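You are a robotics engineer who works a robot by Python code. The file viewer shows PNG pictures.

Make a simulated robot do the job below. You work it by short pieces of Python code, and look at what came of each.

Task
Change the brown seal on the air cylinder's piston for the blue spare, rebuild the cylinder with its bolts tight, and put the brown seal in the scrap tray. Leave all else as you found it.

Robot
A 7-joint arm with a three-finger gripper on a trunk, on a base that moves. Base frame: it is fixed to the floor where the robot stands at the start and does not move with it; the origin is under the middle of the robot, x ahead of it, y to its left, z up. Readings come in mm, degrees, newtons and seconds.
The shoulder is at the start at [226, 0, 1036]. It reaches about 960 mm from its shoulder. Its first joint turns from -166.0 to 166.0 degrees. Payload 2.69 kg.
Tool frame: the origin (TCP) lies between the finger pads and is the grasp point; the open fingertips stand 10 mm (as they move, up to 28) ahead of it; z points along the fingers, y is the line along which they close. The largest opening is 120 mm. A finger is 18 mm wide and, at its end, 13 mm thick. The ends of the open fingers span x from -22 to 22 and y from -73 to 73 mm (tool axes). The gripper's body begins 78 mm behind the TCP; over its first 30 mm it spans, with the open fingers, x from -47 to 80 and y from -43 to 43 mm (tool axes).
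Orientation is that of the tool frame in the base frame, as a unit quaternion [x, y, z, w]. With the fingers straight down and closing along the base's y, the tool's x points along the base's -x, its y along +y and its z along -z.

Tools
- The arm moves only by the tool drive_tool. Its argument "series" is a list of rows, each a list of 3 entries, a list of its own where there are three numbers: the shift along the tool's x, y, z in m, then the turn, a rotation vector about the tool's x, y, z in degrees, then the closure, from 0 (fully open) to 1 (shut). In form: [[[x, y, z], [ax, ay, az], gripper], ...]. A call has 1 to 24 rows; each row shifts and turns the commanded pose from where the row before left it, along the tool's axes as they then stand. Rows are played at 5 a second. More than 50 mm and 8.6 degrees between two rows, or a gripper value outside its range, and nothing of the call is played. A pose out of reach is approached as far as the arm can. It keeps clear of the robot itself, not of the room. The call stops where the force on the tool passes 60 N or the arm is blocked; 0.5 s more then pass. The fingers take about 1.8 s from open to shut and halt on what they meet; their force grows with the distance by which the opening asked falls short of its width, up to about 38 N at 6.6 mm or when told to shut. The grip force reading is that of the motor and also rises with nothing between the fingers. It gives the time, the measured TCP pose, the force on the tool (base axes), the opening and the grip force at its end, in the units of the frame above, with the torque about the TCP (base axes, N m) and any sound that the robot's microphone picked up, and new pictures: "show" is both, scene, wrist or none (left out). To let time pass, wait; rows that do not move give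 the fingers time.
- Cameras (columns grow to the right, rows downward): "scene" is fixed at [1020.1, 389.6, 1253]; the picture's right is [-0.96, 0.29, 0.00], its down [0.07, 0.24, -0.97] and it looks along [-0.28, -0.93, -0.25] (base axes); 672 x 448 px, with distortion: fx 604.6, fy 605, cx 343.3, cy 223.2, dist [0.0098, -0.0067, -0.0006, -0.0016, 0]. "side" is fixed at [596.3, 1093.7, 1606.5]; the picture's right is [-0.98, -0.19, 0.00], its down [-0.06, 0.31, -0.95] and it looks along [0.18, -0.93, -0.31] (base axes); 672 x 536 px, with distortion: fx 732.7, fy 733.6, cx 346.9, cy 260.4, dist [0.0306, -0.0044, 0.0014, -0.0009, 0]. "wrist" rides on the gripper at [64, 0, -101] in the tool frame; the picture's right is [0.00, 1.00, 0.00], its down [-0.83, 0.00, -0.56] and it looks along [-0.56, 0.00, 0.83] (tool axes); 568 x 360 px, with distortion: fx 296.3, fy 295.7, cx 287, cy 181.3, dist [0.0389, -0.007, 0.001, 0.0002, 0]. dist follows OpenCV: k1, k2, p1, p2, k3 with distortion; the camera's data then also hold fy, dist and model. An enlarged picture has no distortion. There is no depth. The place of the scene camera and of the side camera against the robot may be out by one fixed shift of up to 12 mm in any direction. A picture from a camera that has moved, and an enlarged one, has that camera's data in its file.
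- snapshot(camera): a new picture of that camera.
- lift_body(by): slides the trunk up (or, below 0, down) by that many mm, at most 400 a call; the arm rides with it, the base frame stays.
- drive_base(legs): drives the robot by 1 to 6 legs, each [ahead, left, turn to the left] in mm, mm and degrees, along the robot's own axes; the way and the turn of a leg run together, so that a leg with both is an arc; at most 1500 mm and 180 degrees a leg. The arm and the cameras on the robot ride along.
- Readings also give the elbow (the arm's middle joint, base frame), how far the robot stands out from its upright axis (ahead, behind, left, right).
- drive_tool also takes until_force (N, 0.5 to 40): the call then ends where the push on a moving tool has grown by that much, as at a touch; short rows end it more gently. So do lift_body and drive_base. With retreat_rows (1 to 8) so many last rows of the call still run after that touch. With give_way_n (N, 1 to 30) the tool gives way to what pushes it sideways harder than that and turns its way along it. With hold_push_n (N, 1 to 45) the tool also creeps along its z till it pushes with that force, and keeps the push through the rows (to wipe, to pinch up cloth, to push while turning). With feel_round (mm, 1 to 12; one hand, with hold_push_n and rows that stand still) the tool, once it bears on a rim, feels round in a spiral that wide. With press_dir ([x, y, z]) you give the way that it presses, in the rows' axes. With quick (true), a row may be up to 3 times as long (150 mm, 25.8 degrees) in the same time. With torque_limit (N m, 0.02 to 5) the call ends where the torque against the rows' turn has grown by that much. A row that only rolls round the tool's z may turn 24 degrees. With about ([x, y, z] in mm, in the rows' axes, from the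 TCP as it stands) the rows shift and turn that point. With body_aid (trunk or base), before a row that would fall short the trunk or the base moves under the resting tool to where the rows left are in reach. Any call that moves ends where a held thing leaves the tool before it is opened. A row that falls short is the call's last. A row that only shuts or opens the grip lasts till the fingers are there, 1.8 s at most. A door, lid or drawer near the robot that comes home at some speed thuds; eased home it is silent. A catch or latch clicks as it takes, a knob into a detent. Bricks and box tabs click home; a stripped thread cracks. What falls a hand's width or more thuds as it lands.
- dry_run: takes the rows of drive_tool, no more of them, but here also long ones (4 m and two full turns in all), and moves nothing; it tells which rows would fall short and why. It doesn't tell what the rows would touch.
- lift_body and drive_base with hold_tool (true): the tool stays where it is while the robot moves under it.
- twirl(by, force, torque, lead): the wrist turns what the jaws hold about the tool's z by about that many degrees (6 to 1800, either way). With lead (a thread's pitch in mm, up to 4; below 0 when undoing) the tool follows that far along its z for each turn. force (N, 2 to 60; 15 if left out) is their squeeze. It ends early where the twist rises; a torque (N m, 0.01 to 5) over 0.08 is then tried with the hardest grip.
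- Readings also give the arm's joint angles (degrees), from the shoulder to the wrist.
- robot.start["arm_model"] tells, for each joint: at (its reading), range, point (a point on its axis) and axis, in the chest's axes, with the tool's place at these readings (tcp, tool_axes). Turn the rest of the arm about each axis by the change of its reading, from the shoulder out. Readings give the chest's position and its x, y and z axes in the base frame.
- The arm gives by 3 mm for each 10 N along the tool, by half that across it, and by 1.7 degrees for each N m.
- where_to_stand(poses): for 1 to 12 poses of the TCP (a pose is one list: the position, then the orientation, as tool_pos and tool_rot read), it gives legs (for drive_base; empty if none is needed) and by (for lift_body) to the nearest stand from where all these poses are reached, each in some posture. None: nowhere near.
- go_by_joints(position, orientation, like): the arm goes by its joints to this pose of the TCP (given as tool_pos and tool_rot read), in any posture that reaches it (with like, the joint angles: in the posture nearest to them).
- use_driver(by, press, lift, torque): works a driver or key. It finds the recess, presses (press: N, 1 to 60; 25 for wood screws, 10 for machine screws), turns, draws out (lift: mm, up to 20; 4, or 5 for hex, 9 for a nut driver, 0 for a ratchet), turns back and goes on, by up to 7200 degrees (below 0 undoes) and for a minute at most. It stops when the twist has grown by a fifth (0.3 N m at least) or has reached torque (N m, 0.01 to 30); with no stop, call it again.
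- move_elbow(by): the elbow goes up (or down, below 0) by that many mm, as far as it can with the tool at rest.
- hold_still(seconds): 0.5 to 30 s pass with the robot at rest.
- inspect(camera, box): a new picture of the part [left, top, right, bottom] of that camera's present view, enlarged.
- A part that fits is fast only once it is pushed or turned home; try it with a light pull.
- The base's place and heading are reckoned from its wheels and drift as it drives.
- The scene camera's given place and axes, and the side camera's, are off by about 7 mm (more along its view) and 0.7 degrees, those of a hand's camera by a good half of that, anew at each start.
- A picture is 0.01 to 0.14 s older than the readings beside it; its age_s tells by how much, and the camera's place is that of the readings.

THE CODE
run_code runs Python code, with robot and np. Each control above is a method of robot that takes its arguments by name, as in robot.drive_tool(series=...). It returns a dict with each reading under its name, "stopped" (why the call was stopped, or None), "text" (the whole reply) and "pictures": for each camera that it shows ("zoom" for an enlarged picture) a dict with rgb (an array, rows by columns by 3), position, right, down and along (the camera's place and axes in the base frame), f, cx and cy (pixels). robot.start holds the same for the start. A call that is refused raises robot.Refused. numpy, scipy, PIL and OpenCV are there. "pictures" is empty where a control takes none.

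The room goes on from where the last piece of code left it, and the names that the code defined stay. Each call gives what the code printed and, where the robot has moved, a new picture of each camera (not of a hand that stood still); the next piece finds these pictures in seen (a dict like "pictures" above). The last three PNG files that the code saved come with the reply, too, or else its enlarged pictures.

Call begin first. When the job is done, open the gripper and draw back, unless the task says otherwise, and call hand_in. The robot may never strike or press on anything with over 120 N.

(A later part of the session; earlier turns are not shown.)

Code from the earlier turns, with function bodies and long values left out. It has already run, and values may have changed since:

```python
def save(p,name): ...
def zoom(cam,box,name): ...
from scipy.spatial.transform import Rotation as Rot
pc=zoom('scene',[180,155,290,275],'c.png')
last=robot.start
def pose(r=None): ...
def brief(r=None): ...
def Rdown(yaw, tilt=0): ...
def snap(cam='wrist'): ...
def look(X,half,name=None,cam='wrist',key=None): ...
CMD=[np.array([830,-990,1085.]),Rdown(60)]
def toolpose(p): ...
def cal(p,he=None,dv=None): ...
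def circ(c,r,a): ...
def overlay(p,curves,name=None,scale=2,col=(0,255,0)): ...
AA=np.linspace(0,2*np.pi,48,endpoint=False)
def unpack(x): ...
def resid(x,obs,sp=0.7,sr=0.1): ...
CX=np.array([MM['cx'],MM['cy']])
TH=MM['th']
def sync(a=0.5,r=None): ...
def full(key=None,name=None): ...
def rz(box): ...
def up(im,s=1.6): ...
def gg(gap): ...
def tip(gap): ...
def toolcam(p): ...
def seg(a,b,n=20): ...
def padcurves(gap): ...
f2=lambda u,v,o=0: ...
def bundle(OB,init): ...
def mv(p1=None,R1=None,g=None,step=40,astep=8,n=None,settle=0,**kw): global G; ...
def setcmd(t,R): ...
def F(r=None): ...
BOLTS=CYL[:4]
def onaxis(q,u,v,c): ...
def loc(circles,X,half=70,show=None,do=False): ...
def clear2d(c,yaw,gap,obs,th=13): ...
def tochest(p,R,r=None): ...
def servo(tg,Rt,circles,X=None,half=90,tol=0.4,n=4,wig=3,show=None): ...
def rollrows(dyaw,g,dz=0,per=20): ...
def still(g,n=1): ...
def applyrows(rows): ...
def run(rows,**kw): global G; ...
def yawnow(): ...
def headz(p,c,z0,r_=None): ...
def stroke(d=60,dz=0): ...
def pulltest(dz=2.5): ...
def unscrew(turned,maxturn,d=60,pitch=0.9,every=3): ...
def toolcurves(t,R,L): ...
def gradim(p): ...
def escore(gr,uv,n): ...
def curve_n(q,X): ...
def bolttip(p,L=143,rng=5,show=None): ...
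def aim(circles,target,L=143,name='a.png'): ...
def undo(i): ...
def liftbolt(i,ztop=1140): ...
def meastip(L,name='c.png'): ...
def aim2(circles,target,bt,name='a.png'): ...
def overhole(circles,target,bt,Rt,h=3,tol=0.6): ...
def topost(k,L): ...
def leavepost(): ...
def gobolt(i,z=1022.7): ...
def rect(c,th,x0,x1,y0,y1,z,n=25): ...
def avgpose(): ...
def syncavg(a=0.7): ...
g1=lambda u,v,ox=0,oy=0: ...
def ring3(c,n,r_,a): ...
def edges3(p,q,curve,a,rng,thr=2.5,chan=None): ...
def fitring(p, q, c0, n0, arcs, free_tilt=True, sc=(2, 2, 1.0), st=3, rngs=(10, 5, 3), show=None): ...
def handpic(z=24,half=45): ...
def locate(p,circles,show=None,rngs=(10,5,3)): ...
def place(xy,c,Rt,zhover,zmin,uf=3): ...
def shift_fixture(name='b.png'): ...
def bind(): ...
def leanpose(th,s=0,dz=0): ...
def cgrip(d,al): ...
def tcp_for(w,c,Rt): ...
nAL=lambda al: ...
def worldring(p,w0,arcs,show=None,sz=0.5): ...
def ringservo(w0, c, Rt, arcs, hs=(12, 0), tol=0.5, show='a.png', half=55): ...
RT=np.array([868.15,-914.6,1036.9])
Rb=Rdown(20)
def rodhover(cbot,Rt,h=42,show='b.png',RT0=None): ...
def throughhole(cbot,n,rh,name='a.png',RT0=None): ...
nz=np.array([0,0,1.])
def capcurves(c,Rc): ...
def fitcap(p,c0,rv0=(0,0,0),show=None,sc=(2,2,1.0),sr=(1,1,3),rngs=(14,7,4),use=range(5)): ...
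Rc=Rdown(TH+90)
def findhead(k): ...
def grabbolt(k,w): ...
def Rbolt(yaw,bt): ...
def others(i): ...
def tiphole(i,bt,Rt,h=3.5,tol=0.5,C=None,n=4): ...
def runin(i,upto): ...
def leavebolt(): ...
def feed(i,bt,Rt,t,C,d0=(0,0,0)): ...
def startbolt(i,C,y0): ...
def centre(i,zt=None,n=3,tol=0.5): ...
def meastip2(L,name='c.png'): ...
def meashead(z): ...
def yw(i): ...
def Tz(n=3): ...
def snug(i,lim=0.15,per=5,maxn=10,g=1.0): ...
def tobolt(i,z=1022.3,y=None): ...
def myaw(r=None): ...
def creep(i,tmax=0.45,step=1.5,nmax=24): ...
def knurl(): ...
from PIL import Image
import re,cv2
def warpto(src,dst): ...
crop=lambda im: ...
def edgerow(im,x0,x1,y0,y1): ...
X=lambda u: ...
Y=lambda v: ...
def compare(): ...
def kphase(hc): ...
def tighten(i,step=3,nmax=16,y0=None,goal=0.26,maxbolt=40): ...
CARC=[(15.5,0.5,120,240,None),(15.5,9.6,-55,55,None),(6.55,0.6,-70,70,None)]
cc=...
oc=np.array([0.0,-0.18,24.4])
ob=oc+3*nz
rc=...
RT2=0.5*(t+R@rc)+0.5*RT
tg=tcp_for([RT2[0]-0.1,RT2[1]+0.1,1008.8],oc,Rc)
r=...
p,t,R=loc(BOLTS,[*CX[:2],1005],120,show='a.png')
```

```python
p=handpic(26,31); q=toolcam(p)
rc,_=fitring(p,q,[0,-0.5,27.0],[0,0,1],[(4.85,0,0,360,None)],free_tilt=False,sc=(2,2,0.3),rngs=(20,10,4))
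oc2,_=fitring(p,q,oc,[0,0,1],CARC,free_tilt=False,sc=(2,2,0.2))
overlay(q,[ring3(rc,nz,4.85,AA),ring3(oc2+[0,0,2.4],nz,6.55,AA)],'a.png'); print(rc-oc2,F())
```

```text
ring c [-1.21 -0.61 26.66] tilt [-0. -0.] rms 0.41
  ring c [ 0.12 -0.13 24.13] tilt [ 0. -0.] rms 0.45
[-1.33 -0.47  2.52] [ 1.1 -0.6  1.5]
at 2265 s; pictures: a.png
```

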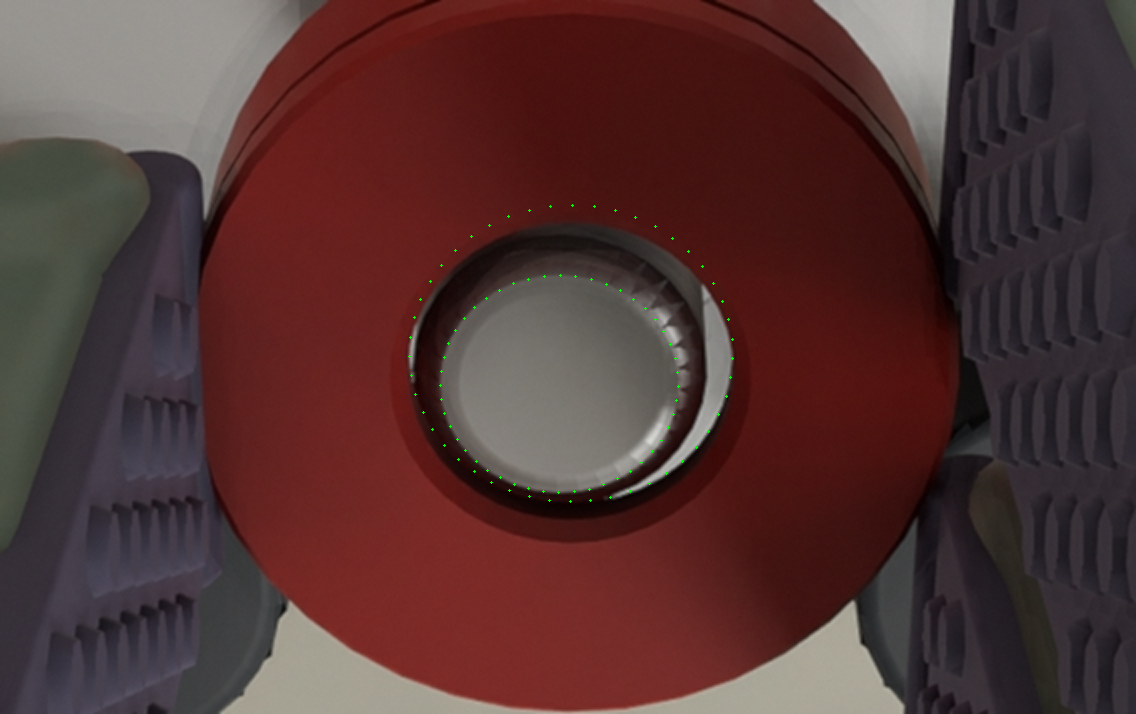

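```python
setcmd(t,CMD[1]); d=CMD[1]@[-0.7,-0.55,0]; print(d)
r=mv(CMD[0]+d+[0,0,0.8],Rc,settle=2)
r=mv(CMD[0]+[0,0,-8],Rc,step=1.2,until_force=4); print(r['tool_pos'],F())
if not r['stopped']:
    r=mv([CMD[0][0],CMD[0][1],1043],Rc,step=3,until_force=4,settle=3); print(r['tool_pos'],F())
    p,t,R=loc(BOLTS,[*CX[:2],1005],110); print('collar top',t+R@oc)
    if not r['stopped']:
        r=mv(CMD[0]+[0,0,1030-t[2]],Rc,step=1.2,until_force=5); brief()
p,t,R=loc(BOLTS,[*CX[:2],1005],120,show='a.png'); print('collar top',t+R@oc)
zoom('scene',[205,170,255,205],'c.png')
```

```text
[0.88 0.16 0.  ]
[868.5, -914.3, 1055.5] [-0.3  0.1  0.3]
[869.2, -914.7, 1044.3] [-0.31 -0.16 -0.04]
  true [ 868.55 -914.45 1044.22] true-cmd [ 0.3  -0.12  1.22] [-0.38 -0.25 -0.21] rms 0.32
collar top [ 868.79 -914.73 1019.82]
  STOP: stopped in row 12: the force on the tool changed by as much as was asked; the commanded pose now lies on the row's line, as far along as the tool got
  !! heard: snap
t 2271.6 pos [868.5, -915.8, 1034.0] z [0.003, -0.007, -1.0] F [0.1, 0.2, -0.9] T [0.01, 0.07, -0.01] gap 29.5 gf 36.8 stop stopped in row 12: the force on the tool changed by as much as was asked; the commanded pose now lies on the row's line, as far along as the tool got
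   q [-13.5, 113.2, 87.9, 62.4, 70.0, 101.9, 56.2] elbow [748.3, -582.9, 1182.1] trunk [-615.0, -2.0]
   >> joints allow a turn about the tool's z of: [110.0, -230.0]
   >> heard: snap
   >> stopped in row 12: the force on the tool changed by as much as was asked; the commanded pose now lies on the row's line, as far along as the tool got
  true [ 868.27 -914.32 1033.85] true-cmd [ 0.02  0.01 -0.15] [-0.41 -0.16 -0.29] rms 0.29
collar top [ 868.48 -914.62 1009.46]
at 2272 s; pictures: scene, wrist, side, a.png, c.png
```

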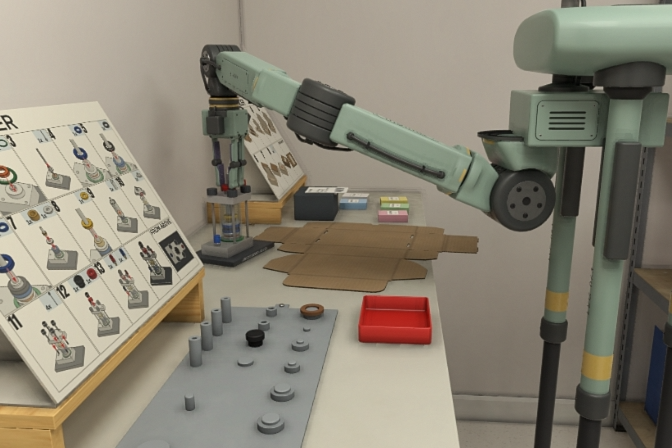

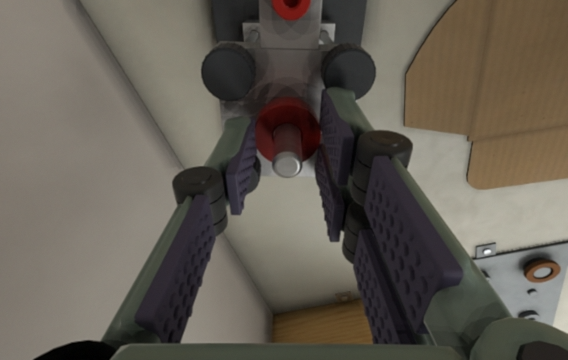

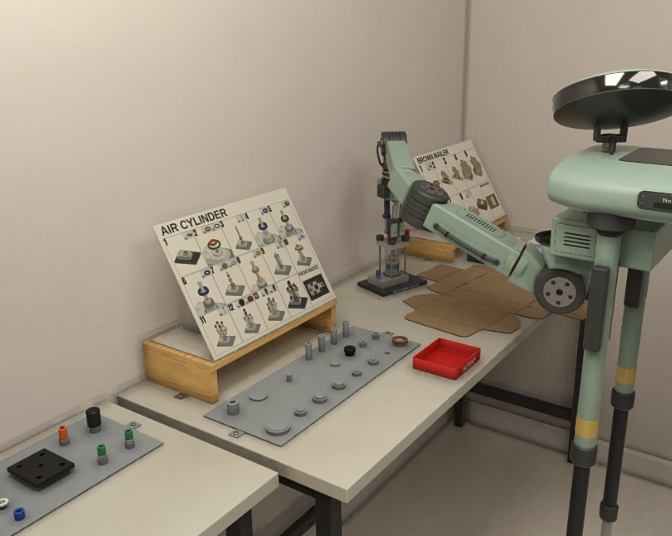

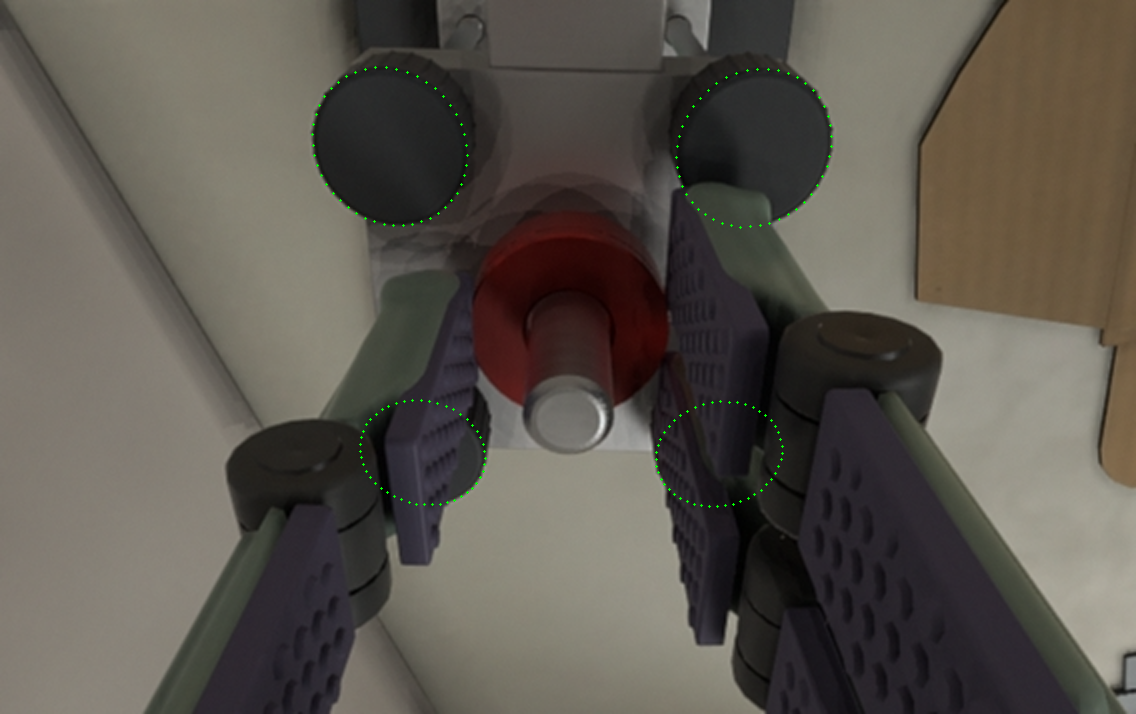

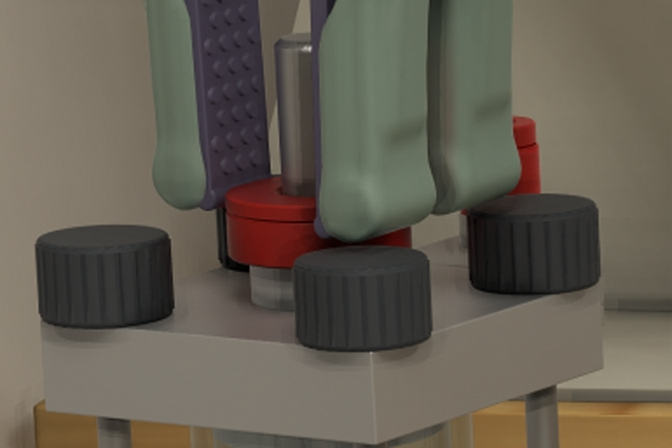

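```python
z0=CMD[0][2]
for k in range(5):
    r=mv(CMD[0]+[0,0,-1.3],settle=2); print(round(CMD[0][2],1),r['tool_pos'],F())
    if F()[2]>9: break
mv([CMD[0][0],CMD[0][1],z0-0.3],step=2.5,settle=3); print('rest',last['tool_pos'],F())
for k in range(2):
    if F()[2]<-1.8: break
    r=mv(CMD[0]+[0,0,1.1],settle=3); print('pull',r['tool_pos'],F())
mv([CMD[0][0],CMD[0][1],z0-1.0],settle=2); print(F())
mv(g=gg(42),settle=3)
r=mv(CMD[0]+[0,0,20],step=5,until_force=4); mv([CMD[0][0],CMD[0][1],1090],step=20)
mv([820,-760,1085],Rdown(30),g=gg(44))
zoom('scene',[205,170,255,205],'c.png')
w0=np.array([899.9,-425.6,872.0])
mv([860,-500,1040],Rb); mv([*w0[:2],1000],Rb); mv([*w0[:2],950],Rb,step=20,settle=3)
p=look(w0-[0,0,4],40); overlay(cal(p),[circ(w0,13.8,AA),circ(w0-[0,0,8],13.8,AA)],'a.png')
zoom('scene',[235,320,275,352],'b.png')
```

```text
1032.7 [868.4, -915.8, 1034.0] [ 0.21 -0.18 -0.46]
1031.4 [868.4, -915.8, 1034.0] [ 0.21 -0.42  2.38]
1030.1 [868.4, -915.8, 1034.0] [ 1.18 -0.91  4.41]
1028.8 [868.4, -915.7, 1034.0] [ 2.12 -1.21  8.1 ]
1027.5 [868.4, -915.7, 1034.0] [ 2.14 -1.35 10.44]
rest [868.4, -915.8, 1034.0] [-0.47 -0.11 -2.32]
[-0.26  0.33 -1.76]
at 2286 s; pictures: scene, wrist, side, c.png, a.png, b.png
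```

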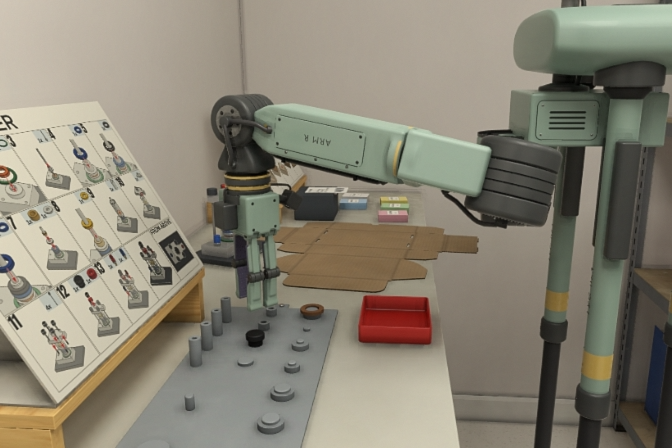

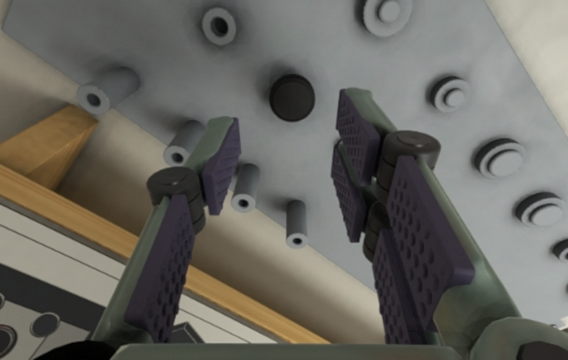

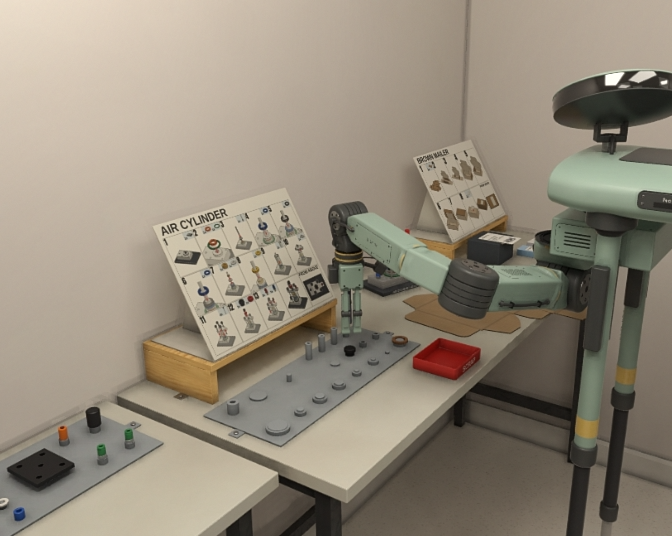

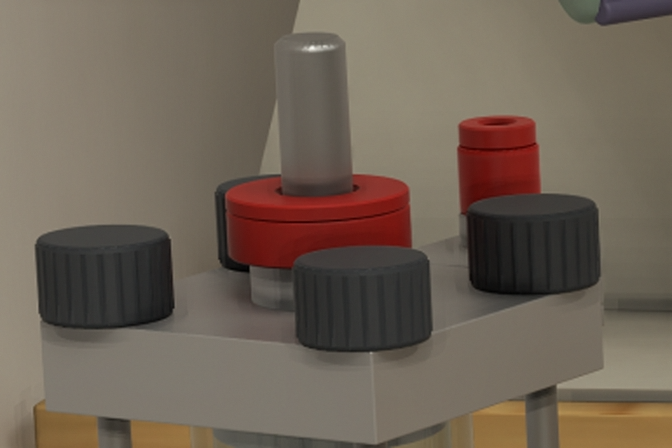

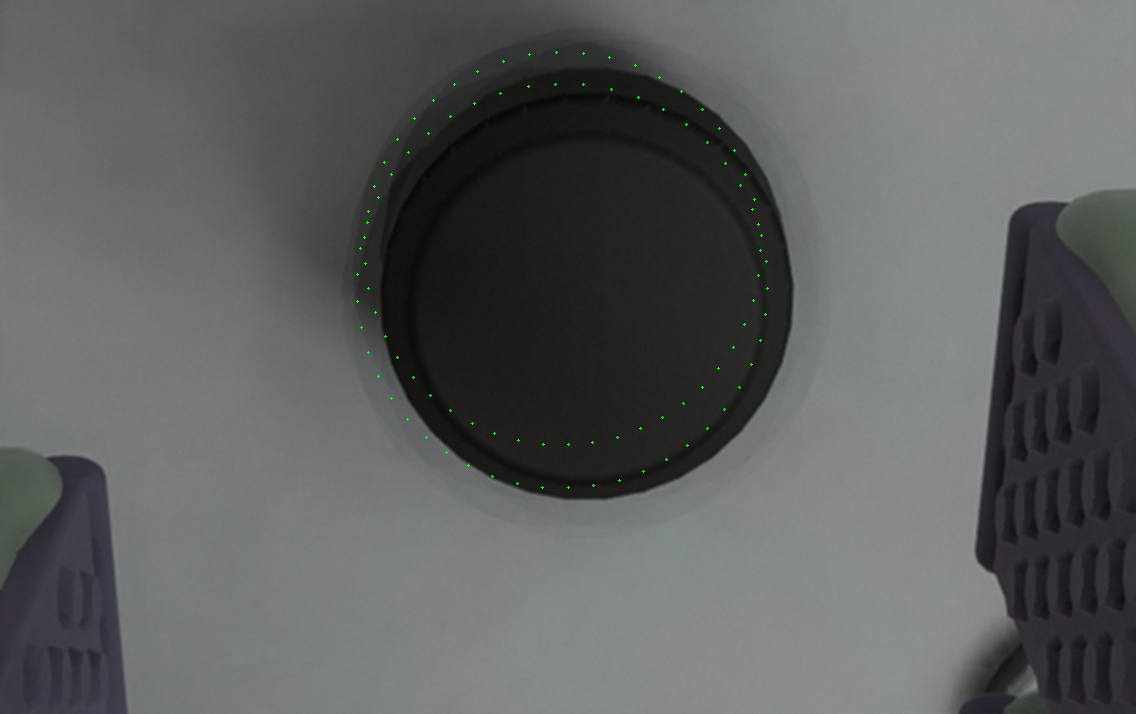

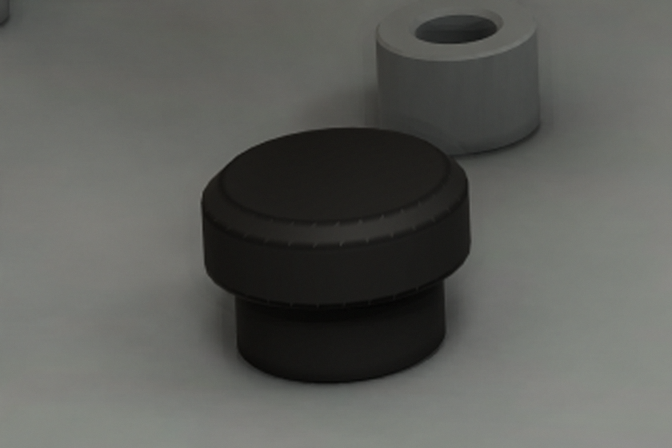

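```python
KARC=[(13.85,0,110,250,None),(13.85,6.3,-60,60,None)]
t,R=toolpose(p)
c_,_=fitring(p,toolcam(p),R.T@(np.array([900.0,-423.7,871.7])-t),R.T@[0,0,-1.],KARC,free_tilt=False,sc=(3,3,0.3),rngs=(20,8,3)); w0=t+R@c_; print(w0)
ck=np.array([0,0,16.0]); w0[2]=871.7
mv(g=gg(40))
cc=ringservo(w0,ck,Rb,KARC,show='b.png',half=48); print(cc,last['tool_pos'])
assert cc is not None and np.hypot(*cc[:2])<1.1
mv(g=gg(33),settle=2); mv(g=gg(20),settle=4); print(last['finger_gap'],F())
r=mv(CMD[0]+[0,0,10],step=2,until_force=5,settle=1)
mv(CMD[0]+[0,0,70],step=15,settle=1)
mv([860,-500,1050],Rdown(30)); mv([810,-780,1090],Rc,settle=3); brief()
p=handpic(19,42); kc,kn=fitring(p,toolcam(p),cc,[0,0,1],KARC,show='a.png',sc=(2,2,0.4),free_tilt=False)
```

```text
ring c [ 0.01  2.78 75.61] tilt [-0. -0.] rms 0.35
[ 899.97 -423.79  872.12]
  ring c [ 0.57 -0.13 25.87] tilt [ 0. -0.] rms 0.58
   h 12 ring minus wanted [-0.47 -0.38  2.13]
  ring c [-0.06 -0.26 16.06] tilt [-0. -0.] rms 0.46
   h 0 ring minus wanted [ 0.15 -0.22 -0.06]
[-0.06 -0.26 16.06] [899.4, -424.2, 889.2]
27.0 [-0.03 -0.01 -0.01]
t 2300.0 pos [809.9, -781.4, 1092.5] z [0.002, 0.001, -1.0] F [0.0, -0.2, 0.2] T [-0.02, -0.03, -0.01] gap 27.0 gf 31.9 stop None
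   q [-38.1, 117.7, 72.2, 89.7, 61.4, 105.9, 47.7] elbow [745.1, -442.7, 1214.3] trunk [-615.0, -2.0]
   >> mean force: [-0.16, -0.5, 0.18]
   >> joints allow a turn about the tool's z of: [130.0, -220.0]
  ring c [-0.21  0.23 15.43] tilt [-0. -0.] rms 0.67
at 2300 s; pictures: scene, wrist, side, b.png, a.png
```

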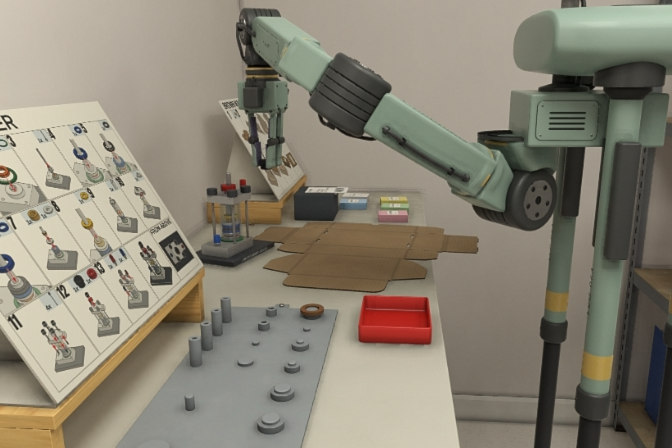

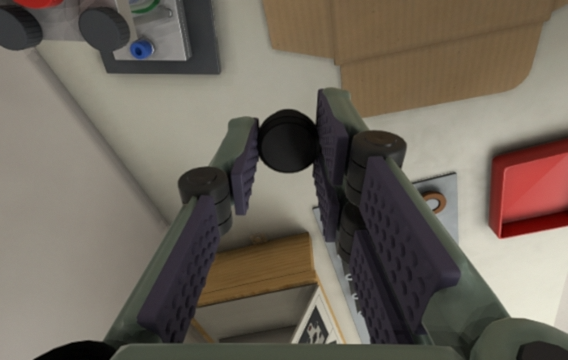

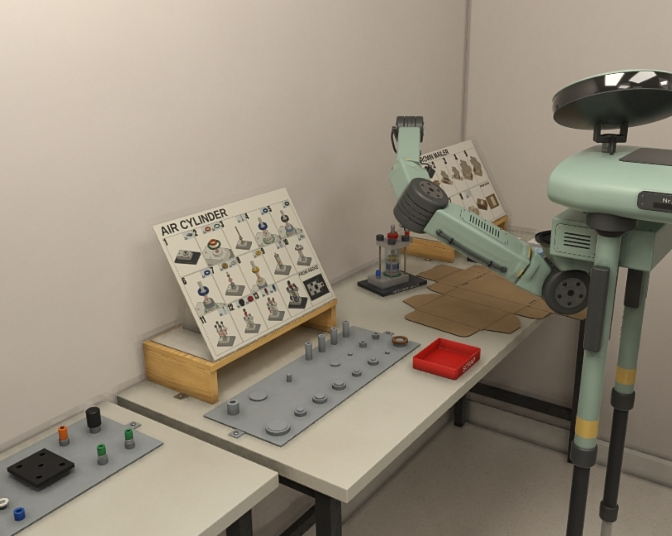

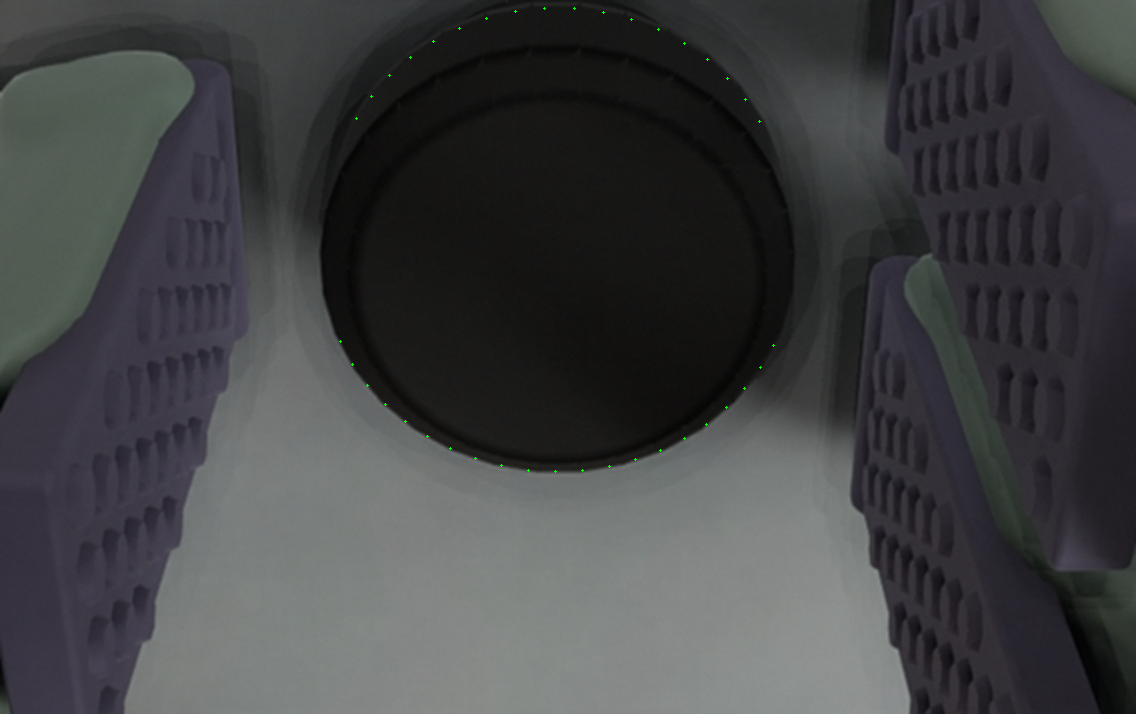

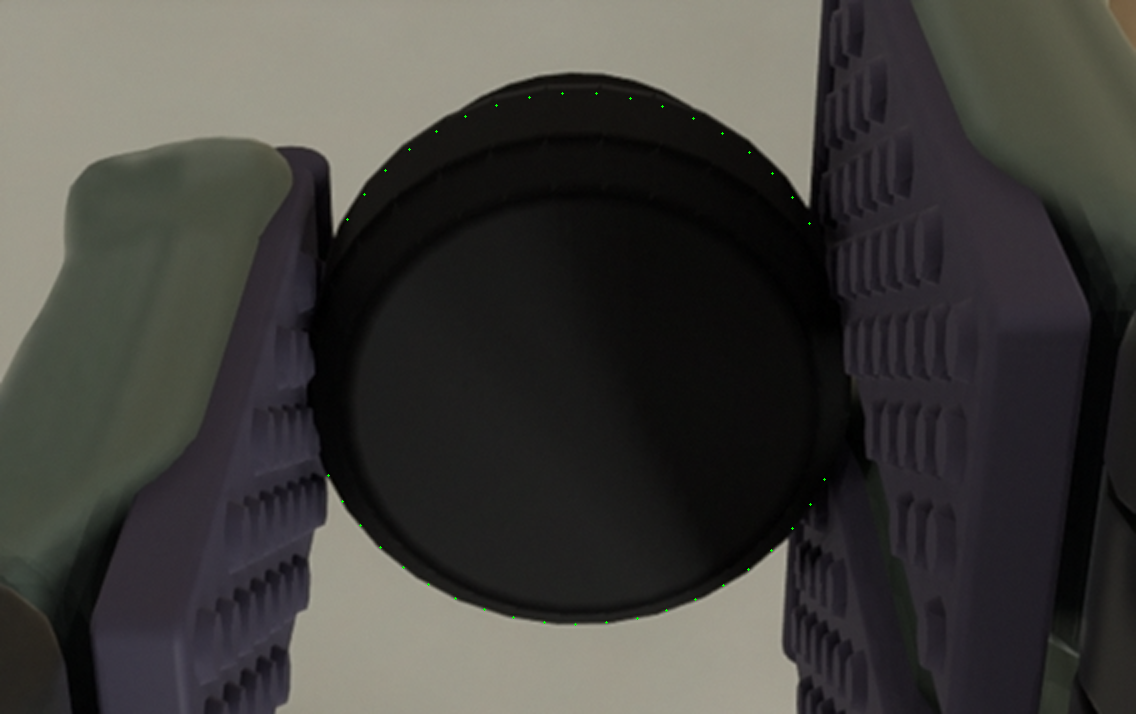

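```python
kc=np.array([0,0.2,15.8]); kb=kc+16.7*nz; RT3=np.array([868.35,-914.7,1036.5])
mv([CX[0],CX[1],1100],Rc,step=20,settle=3)
p,t,R=loc(BOLTS,[*CX[:2],1005],80,do=True)
mv(tcp_for(RT3+[0,0,10],kb,Rc),Rc,step=8,settle=2)
p,t,R=loc(BOLTS,[*CX[:2],1005],95); setcmd(0.7*t+0.3*CMD[0],Rot.from_matrix([R,CMD[1]]).mean().as_matrix())
r=mv(tcp_for(RT3+[0,0,3.5],kb,Rc),Rc,step=2.5,settle=3,until_force=3)
p,t,R=loc(BOLTS,[*CX[:2],1005],100,show='a.png'); print('socket-rod',t+R@kb-RT3)
zoom('scene',[214,160,244,186],'b.png'); zoom('side',[382,213,404,235],'c.png')
```

```text
true [ 866.99 -915.31 1101.07] true-cmd [-1.1  -0.63  1.07] [-0.05 -0.32  0.12] rms 0.31
  true [ 868.53 -914.75 1078.82] true-cmd [ 0.03  0.08 -0.18] [-0.13  0.08 -0.23] rms 0.28
  true [ 868.13 -914.95 1073.21] true-cmd [-0.37 -0.12  0.71] [-0.14  0.1  -0.25] rms 0.25
socket-rod [-0.42 -0.2   4.21]
at 2305 s; pictures: scene, wrist, side, a.png, b.png, c.png
```

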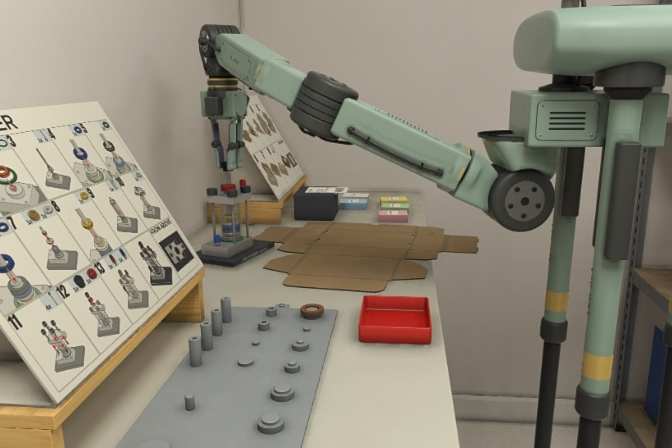

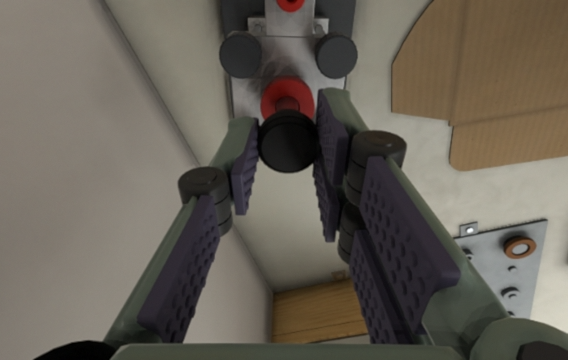

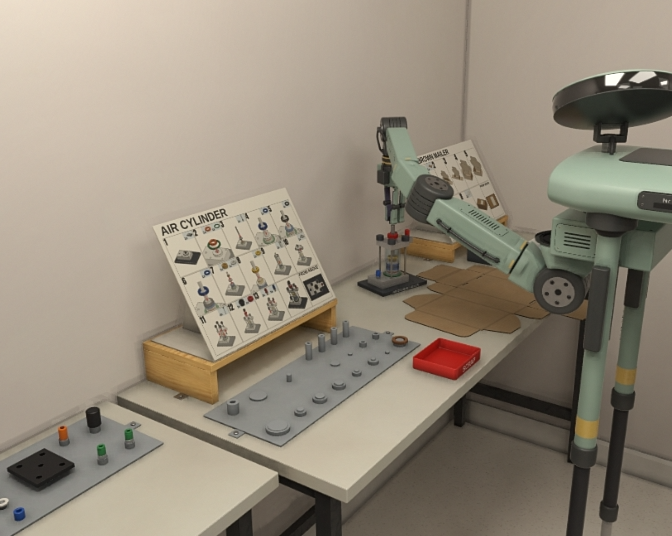

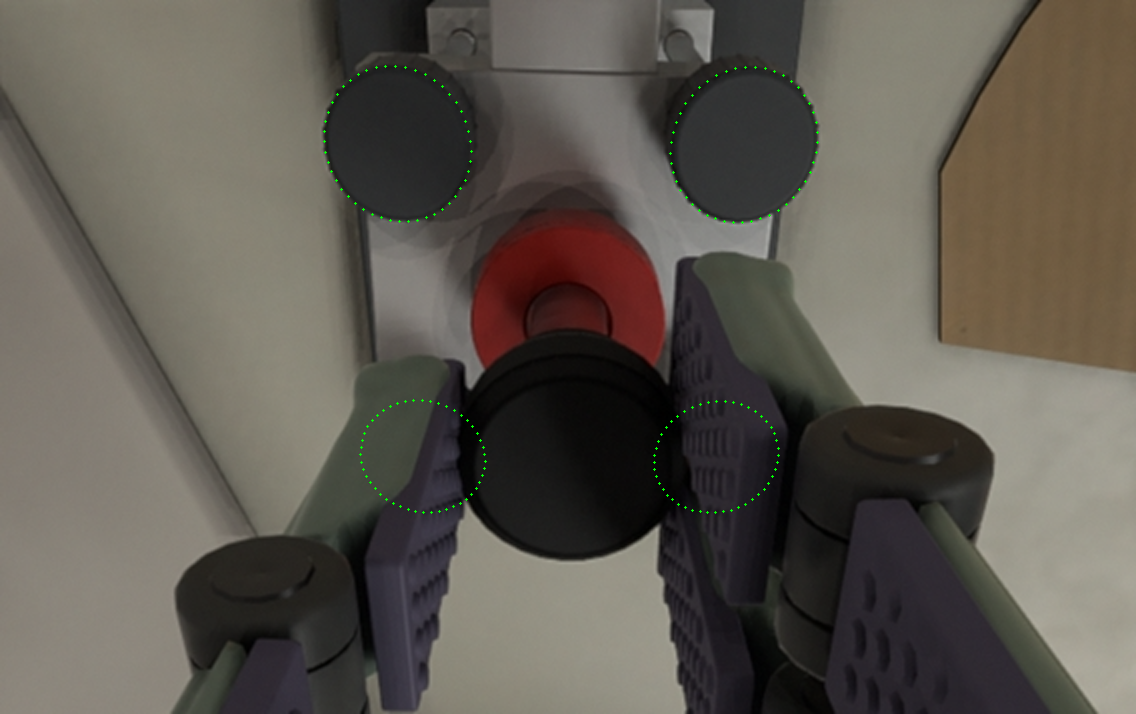

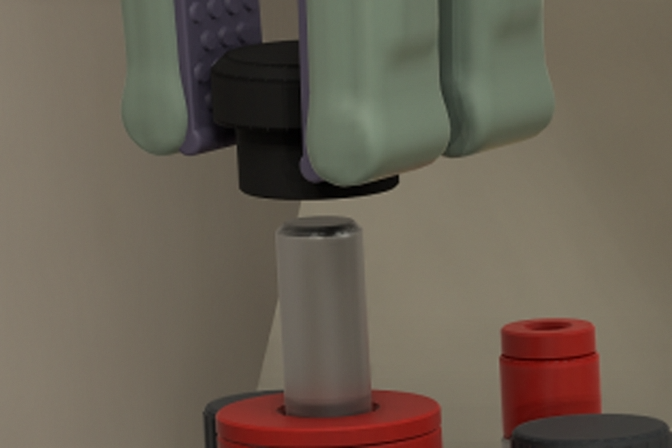

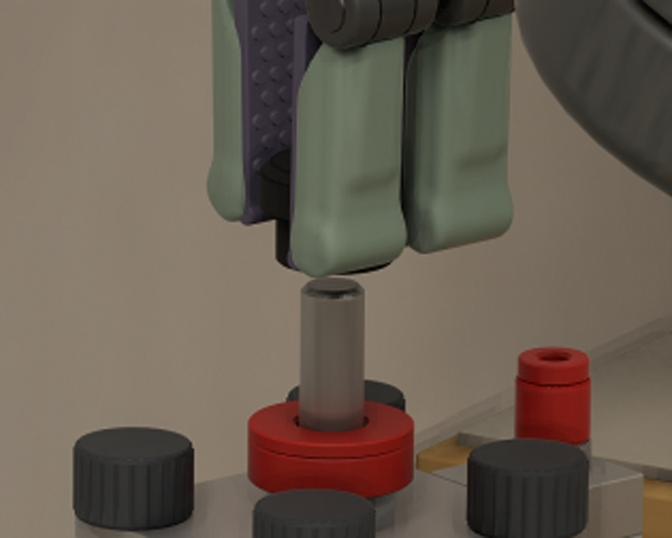

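```python
r=mv(CMD[0]+[0.15,0.1,-17.5],Rc,step=1.2,until_force=5); brief()
p,t,R=loc(BOLTS,[*CX[:2],1005],110); print('knob rim',t+R@kc)
zoom('scene',[214,160,244,186],'b.png')
```

```text
STOP: stopped in row 15: the force on the tool changed by as much as was asked; the commanded pose now lies on the row's line, as far along as the tool got
  !! heard: snap
t 2308.6 pos [868.0, -915.1, 1057.6] z [-0.002, -0.001, -1.0] F [0.6, 0.6, 0.0] T [0.08, 0.0, -0.01] gap 27.0 gf 32.3 stop stopped in row 15: the force on the tool changed by as much as was asked; the commanded pose now lies on the row's line, as far along as the tool got
   q [-11.7, 113.9, 85.7, 58.3, 71.3, 105.7, 57.4] elbow [747.3, -591.8, 1184.8] trunk [-614.0, -1.0]
   >> joints allow a turn about the tool's z of: [110.0, -230.0]
   >> heard: snap
   >> stopped in row 15: the force on the tool changed by as much as was asked; the commanded pose now lies on the row's line, as far along as the tool got
  true [ 868.5  -914.25 1057.76] true-cmd [-0.13  0.5   0.16] [-0.05  0.05 -0.16] rms 0.28
knob rim [ 868.33 -914.13 1041.96]
at 2309 s; pictures: scene, wrist, side, b.png
```

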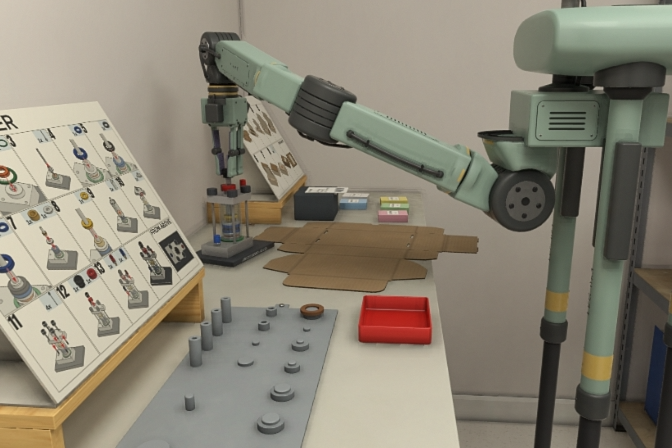

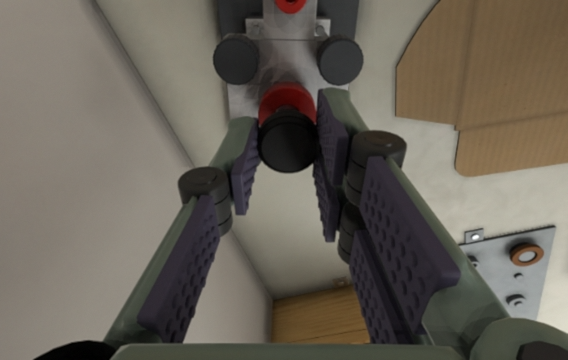

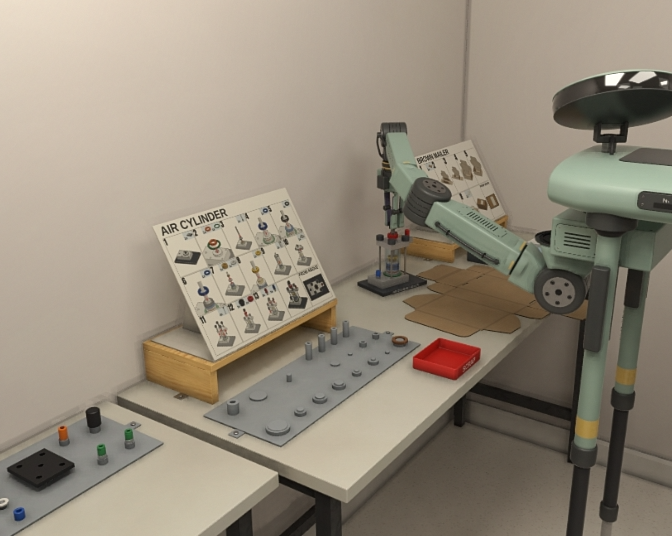

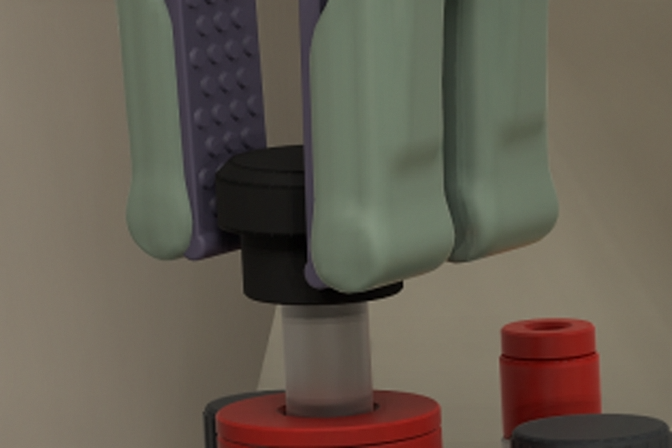

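```python
z0=CMD[0][2]
for k in range(5):
    r=mv(CMD[0]+[0,0,-1.3],settle=2); print(round(CMD[0][2],1),r['tool_pos'],F())
    if F()[2]>9: break
mv([CMD[0][0],CMD[0][1],z0],step=2.5,settle=2); print('rest',last['tool_pos'],F())
for k in range(3):
    r=mv(CMD[0]+[0,0,1.4],settle=3); print('pull',r['tool_pos'],F())
    if F()[2]<-3.2: break
zoom('scene',[205,160,260,255],'a.png')
r=mv([CMD[0][0],CMD[0][1],z0-2.5],step=1.4,settle=3); print('down',r['tool_pos'],F())
mv(g=gg(42),settle=3)
r=mv(CMD[0]+[0,0,25],step=5,until_force=4); mv([CMD[0][0],CMD[0][1],1105],step=20)
mv([800,-760,1095],Rdown(30),g=gg(52),settle=1)
now=compare()
Image.fromarray(np.hstack([cv2.resize(np.asarray(v['rgb'],np.uint8)[30:400,200:420],None,fx=2.4,fy=2.4,interpolation=cv2.INTER_CUBIC) for v in(pc,now)])).save('b.png')
```

```text
1056.3 [867.8, -915.3, 1057.6] [0.9  0.92 1.34]
1055.0 [867.8, -915.3, 1057.5] [ 1.06 -0.57  4.5 ]
1053.7 [867.7, -915.2, 1057.5] [ 1.6  -0.67  6.4 ]
1052.4 [867.7, -915.2, 1057.5] [ 2.56 -0.85  8.15]
1051.1 [867.8, -915.2, 1057.4] [ 0.52  0.08 10.12]
rest [868.2, -915.3, 1057.7] [ 0.06  0.1  -1.75]
pull [868.8, -915.0, 1058.9] [-0.43  0.47 -2.39]
pull [867.6, -915.2, 1061.3] [-0.46  0.42 -1.88]
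pull [868.8, -915.1, 1061.4] [-0.3   0.07 -2.28]
down [868.4, -914.4, 1058.6] [-0.11 -0.1   1.78]
b0 top lower than at first by 0.142 mm
b0 bot lower than at first by 0.039 mm
b1 bot lower than at first by 0.261 mm
b2 top lower than at first by 0.185 mm
b2 bot lower than at first by 0.068 mm
b3 top lower than at first by 0.306 mm
shelf lower than at first by -0.036 mm
at 2323 s; pictures: scene, wrist, side, a.png, b.png
```

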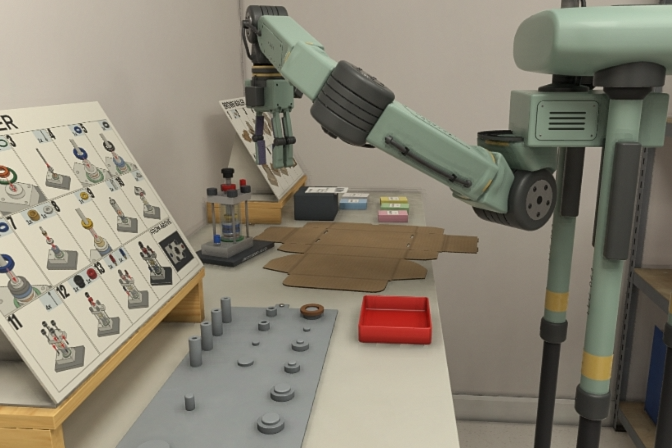

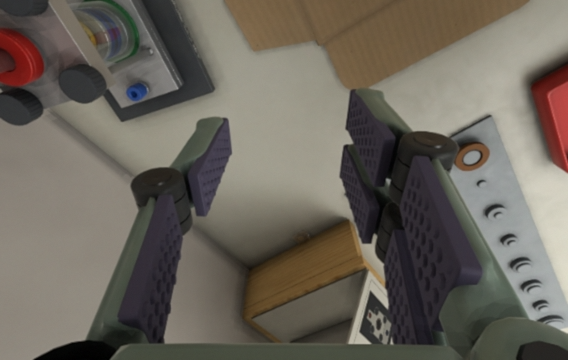

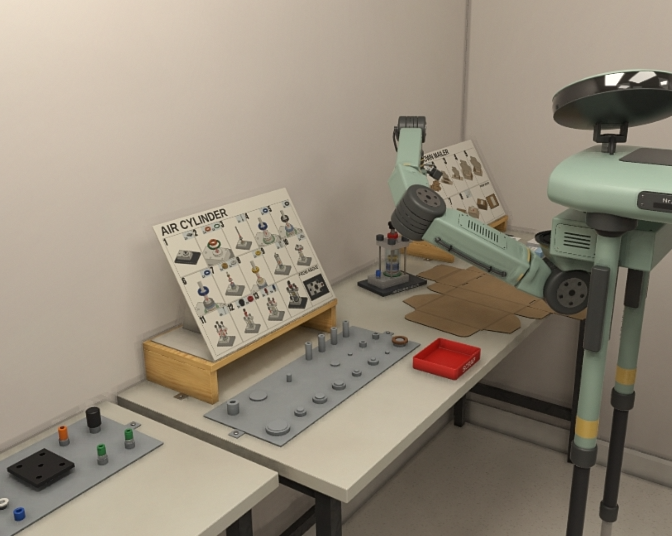

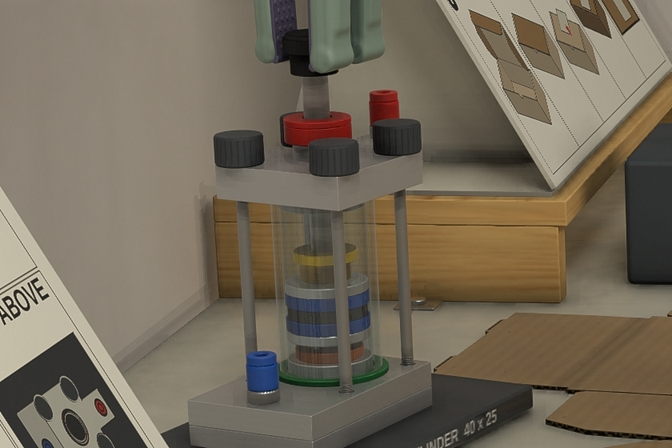

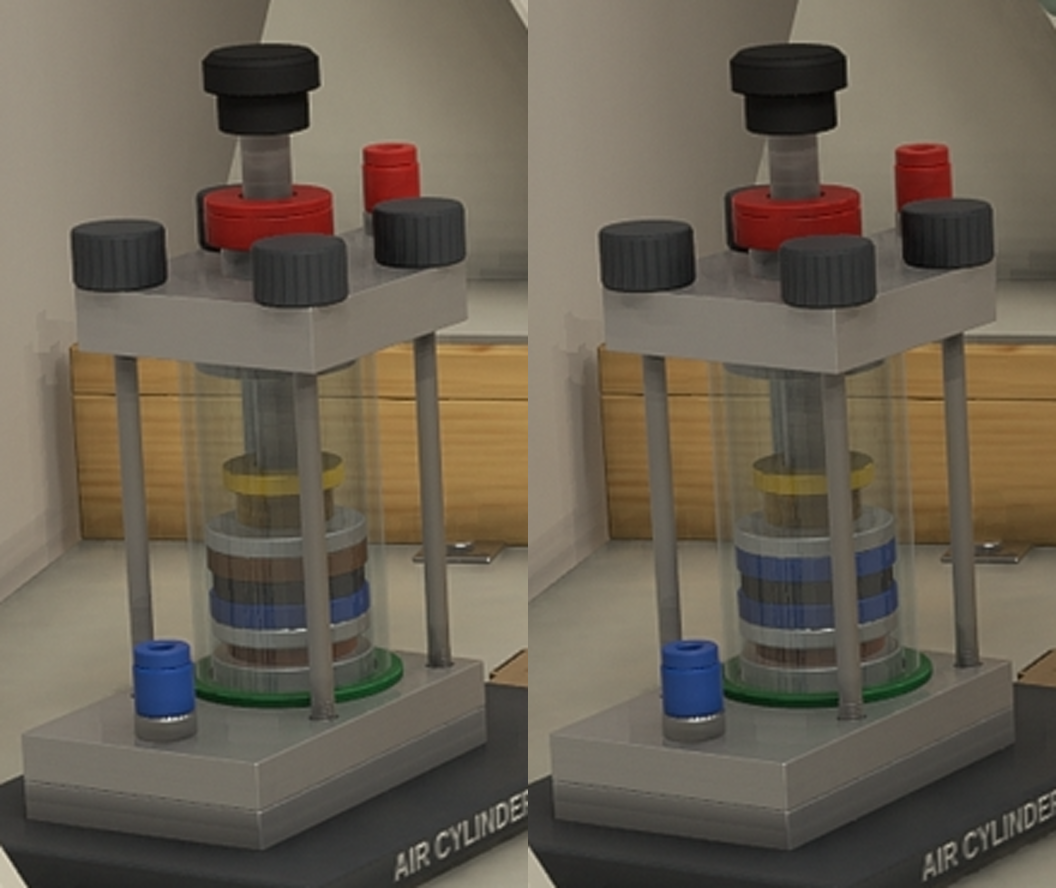

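```python
r=mv([815,-520,1060],Rdown(20),settle=1)
r=mv([780,-490,1020],Rdown(20),settle=3); brief()
w=snap('wrist'); save(w,'a.png')
p=look([792.9,-502.15,868],50,'b.png')
```

```text
t 2325.9 pos [779.7, -490.1, 1020.5] z [-0.002, -0.002, -1.0] F [-0.9, -0.4, -0.3] T [-0.01, 0.02, 0.02] gap 52.5 gf 0.1 stop None
   q [-90.2, 108.1, 62.9, 121.9, 59.7, 101.6, 96.4] elbow [595.1, -190.5, 1167.2] trunk [-614.0, -1.0]
   >> mean force: [-0.3, 0.22, -0.57]
   >> joints allow a turn about the tool's z of: [80.0, -20.0]
at 2326 s; pictures: scene, wrist, side, a.png, b.png
```

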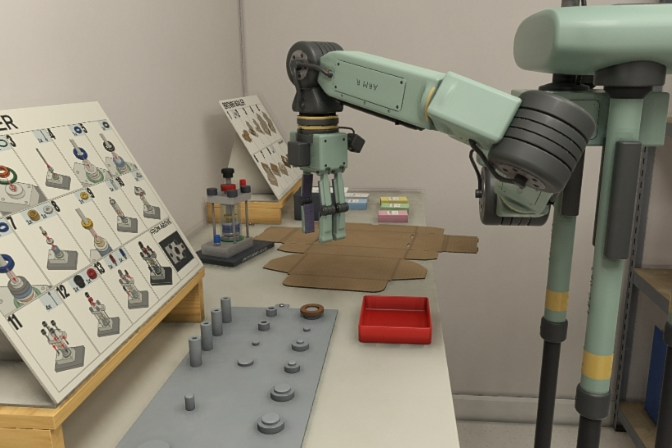

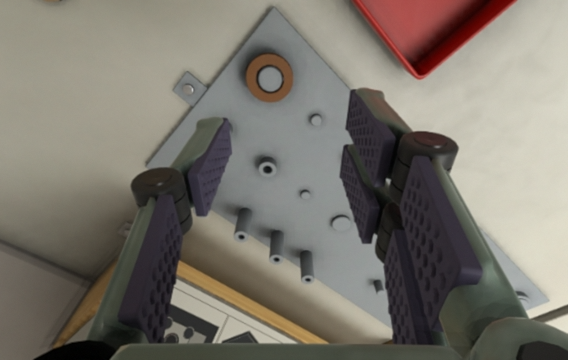

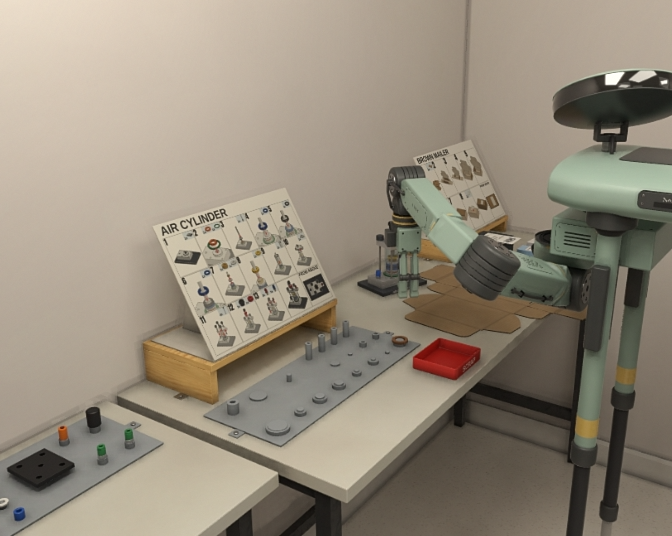

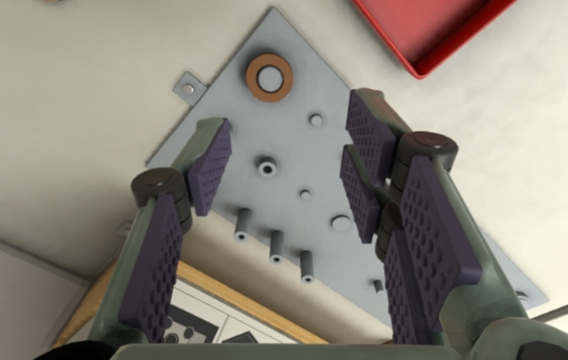

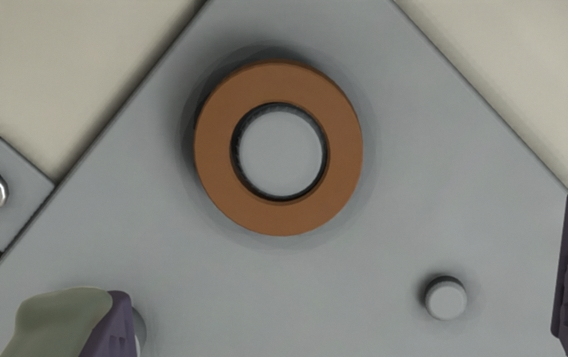

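```python
r=mv([690,-450,1020],Rdown(20),settle=3); brief()
wt=snap('wrist'); wt['tp'],wt['tR']=pose(); save(wt,'a.png')
pz=zoom('scene',[330,270,460,360],'b.png')
pz2=zoom('side',[390,315,500,400],'c.png')
```

```text
t 2327.2 pos [690.4, -451.2, 1021.9] z [0.0, 0.0, -1.0] F [-0.1, 0.3, 0.5] T [0.0, 0.02, -0.01] gap 52.5 gf 0.0 stop None
   q [-106.8, 107.2, 53.1, 134.7, 51.2, 101.4, 97.9] elbow [500.0, -155.6, 1165.1] trunk [-614.0, -1.0]
   >> mean force: [-0.39, -0.2, -0.15]
   >> joints allow a turn about the tool's z of: [80.0, -10.0]
at 2327 s; pictures: scene, wrist, side, a.png, b.png, c.png
```

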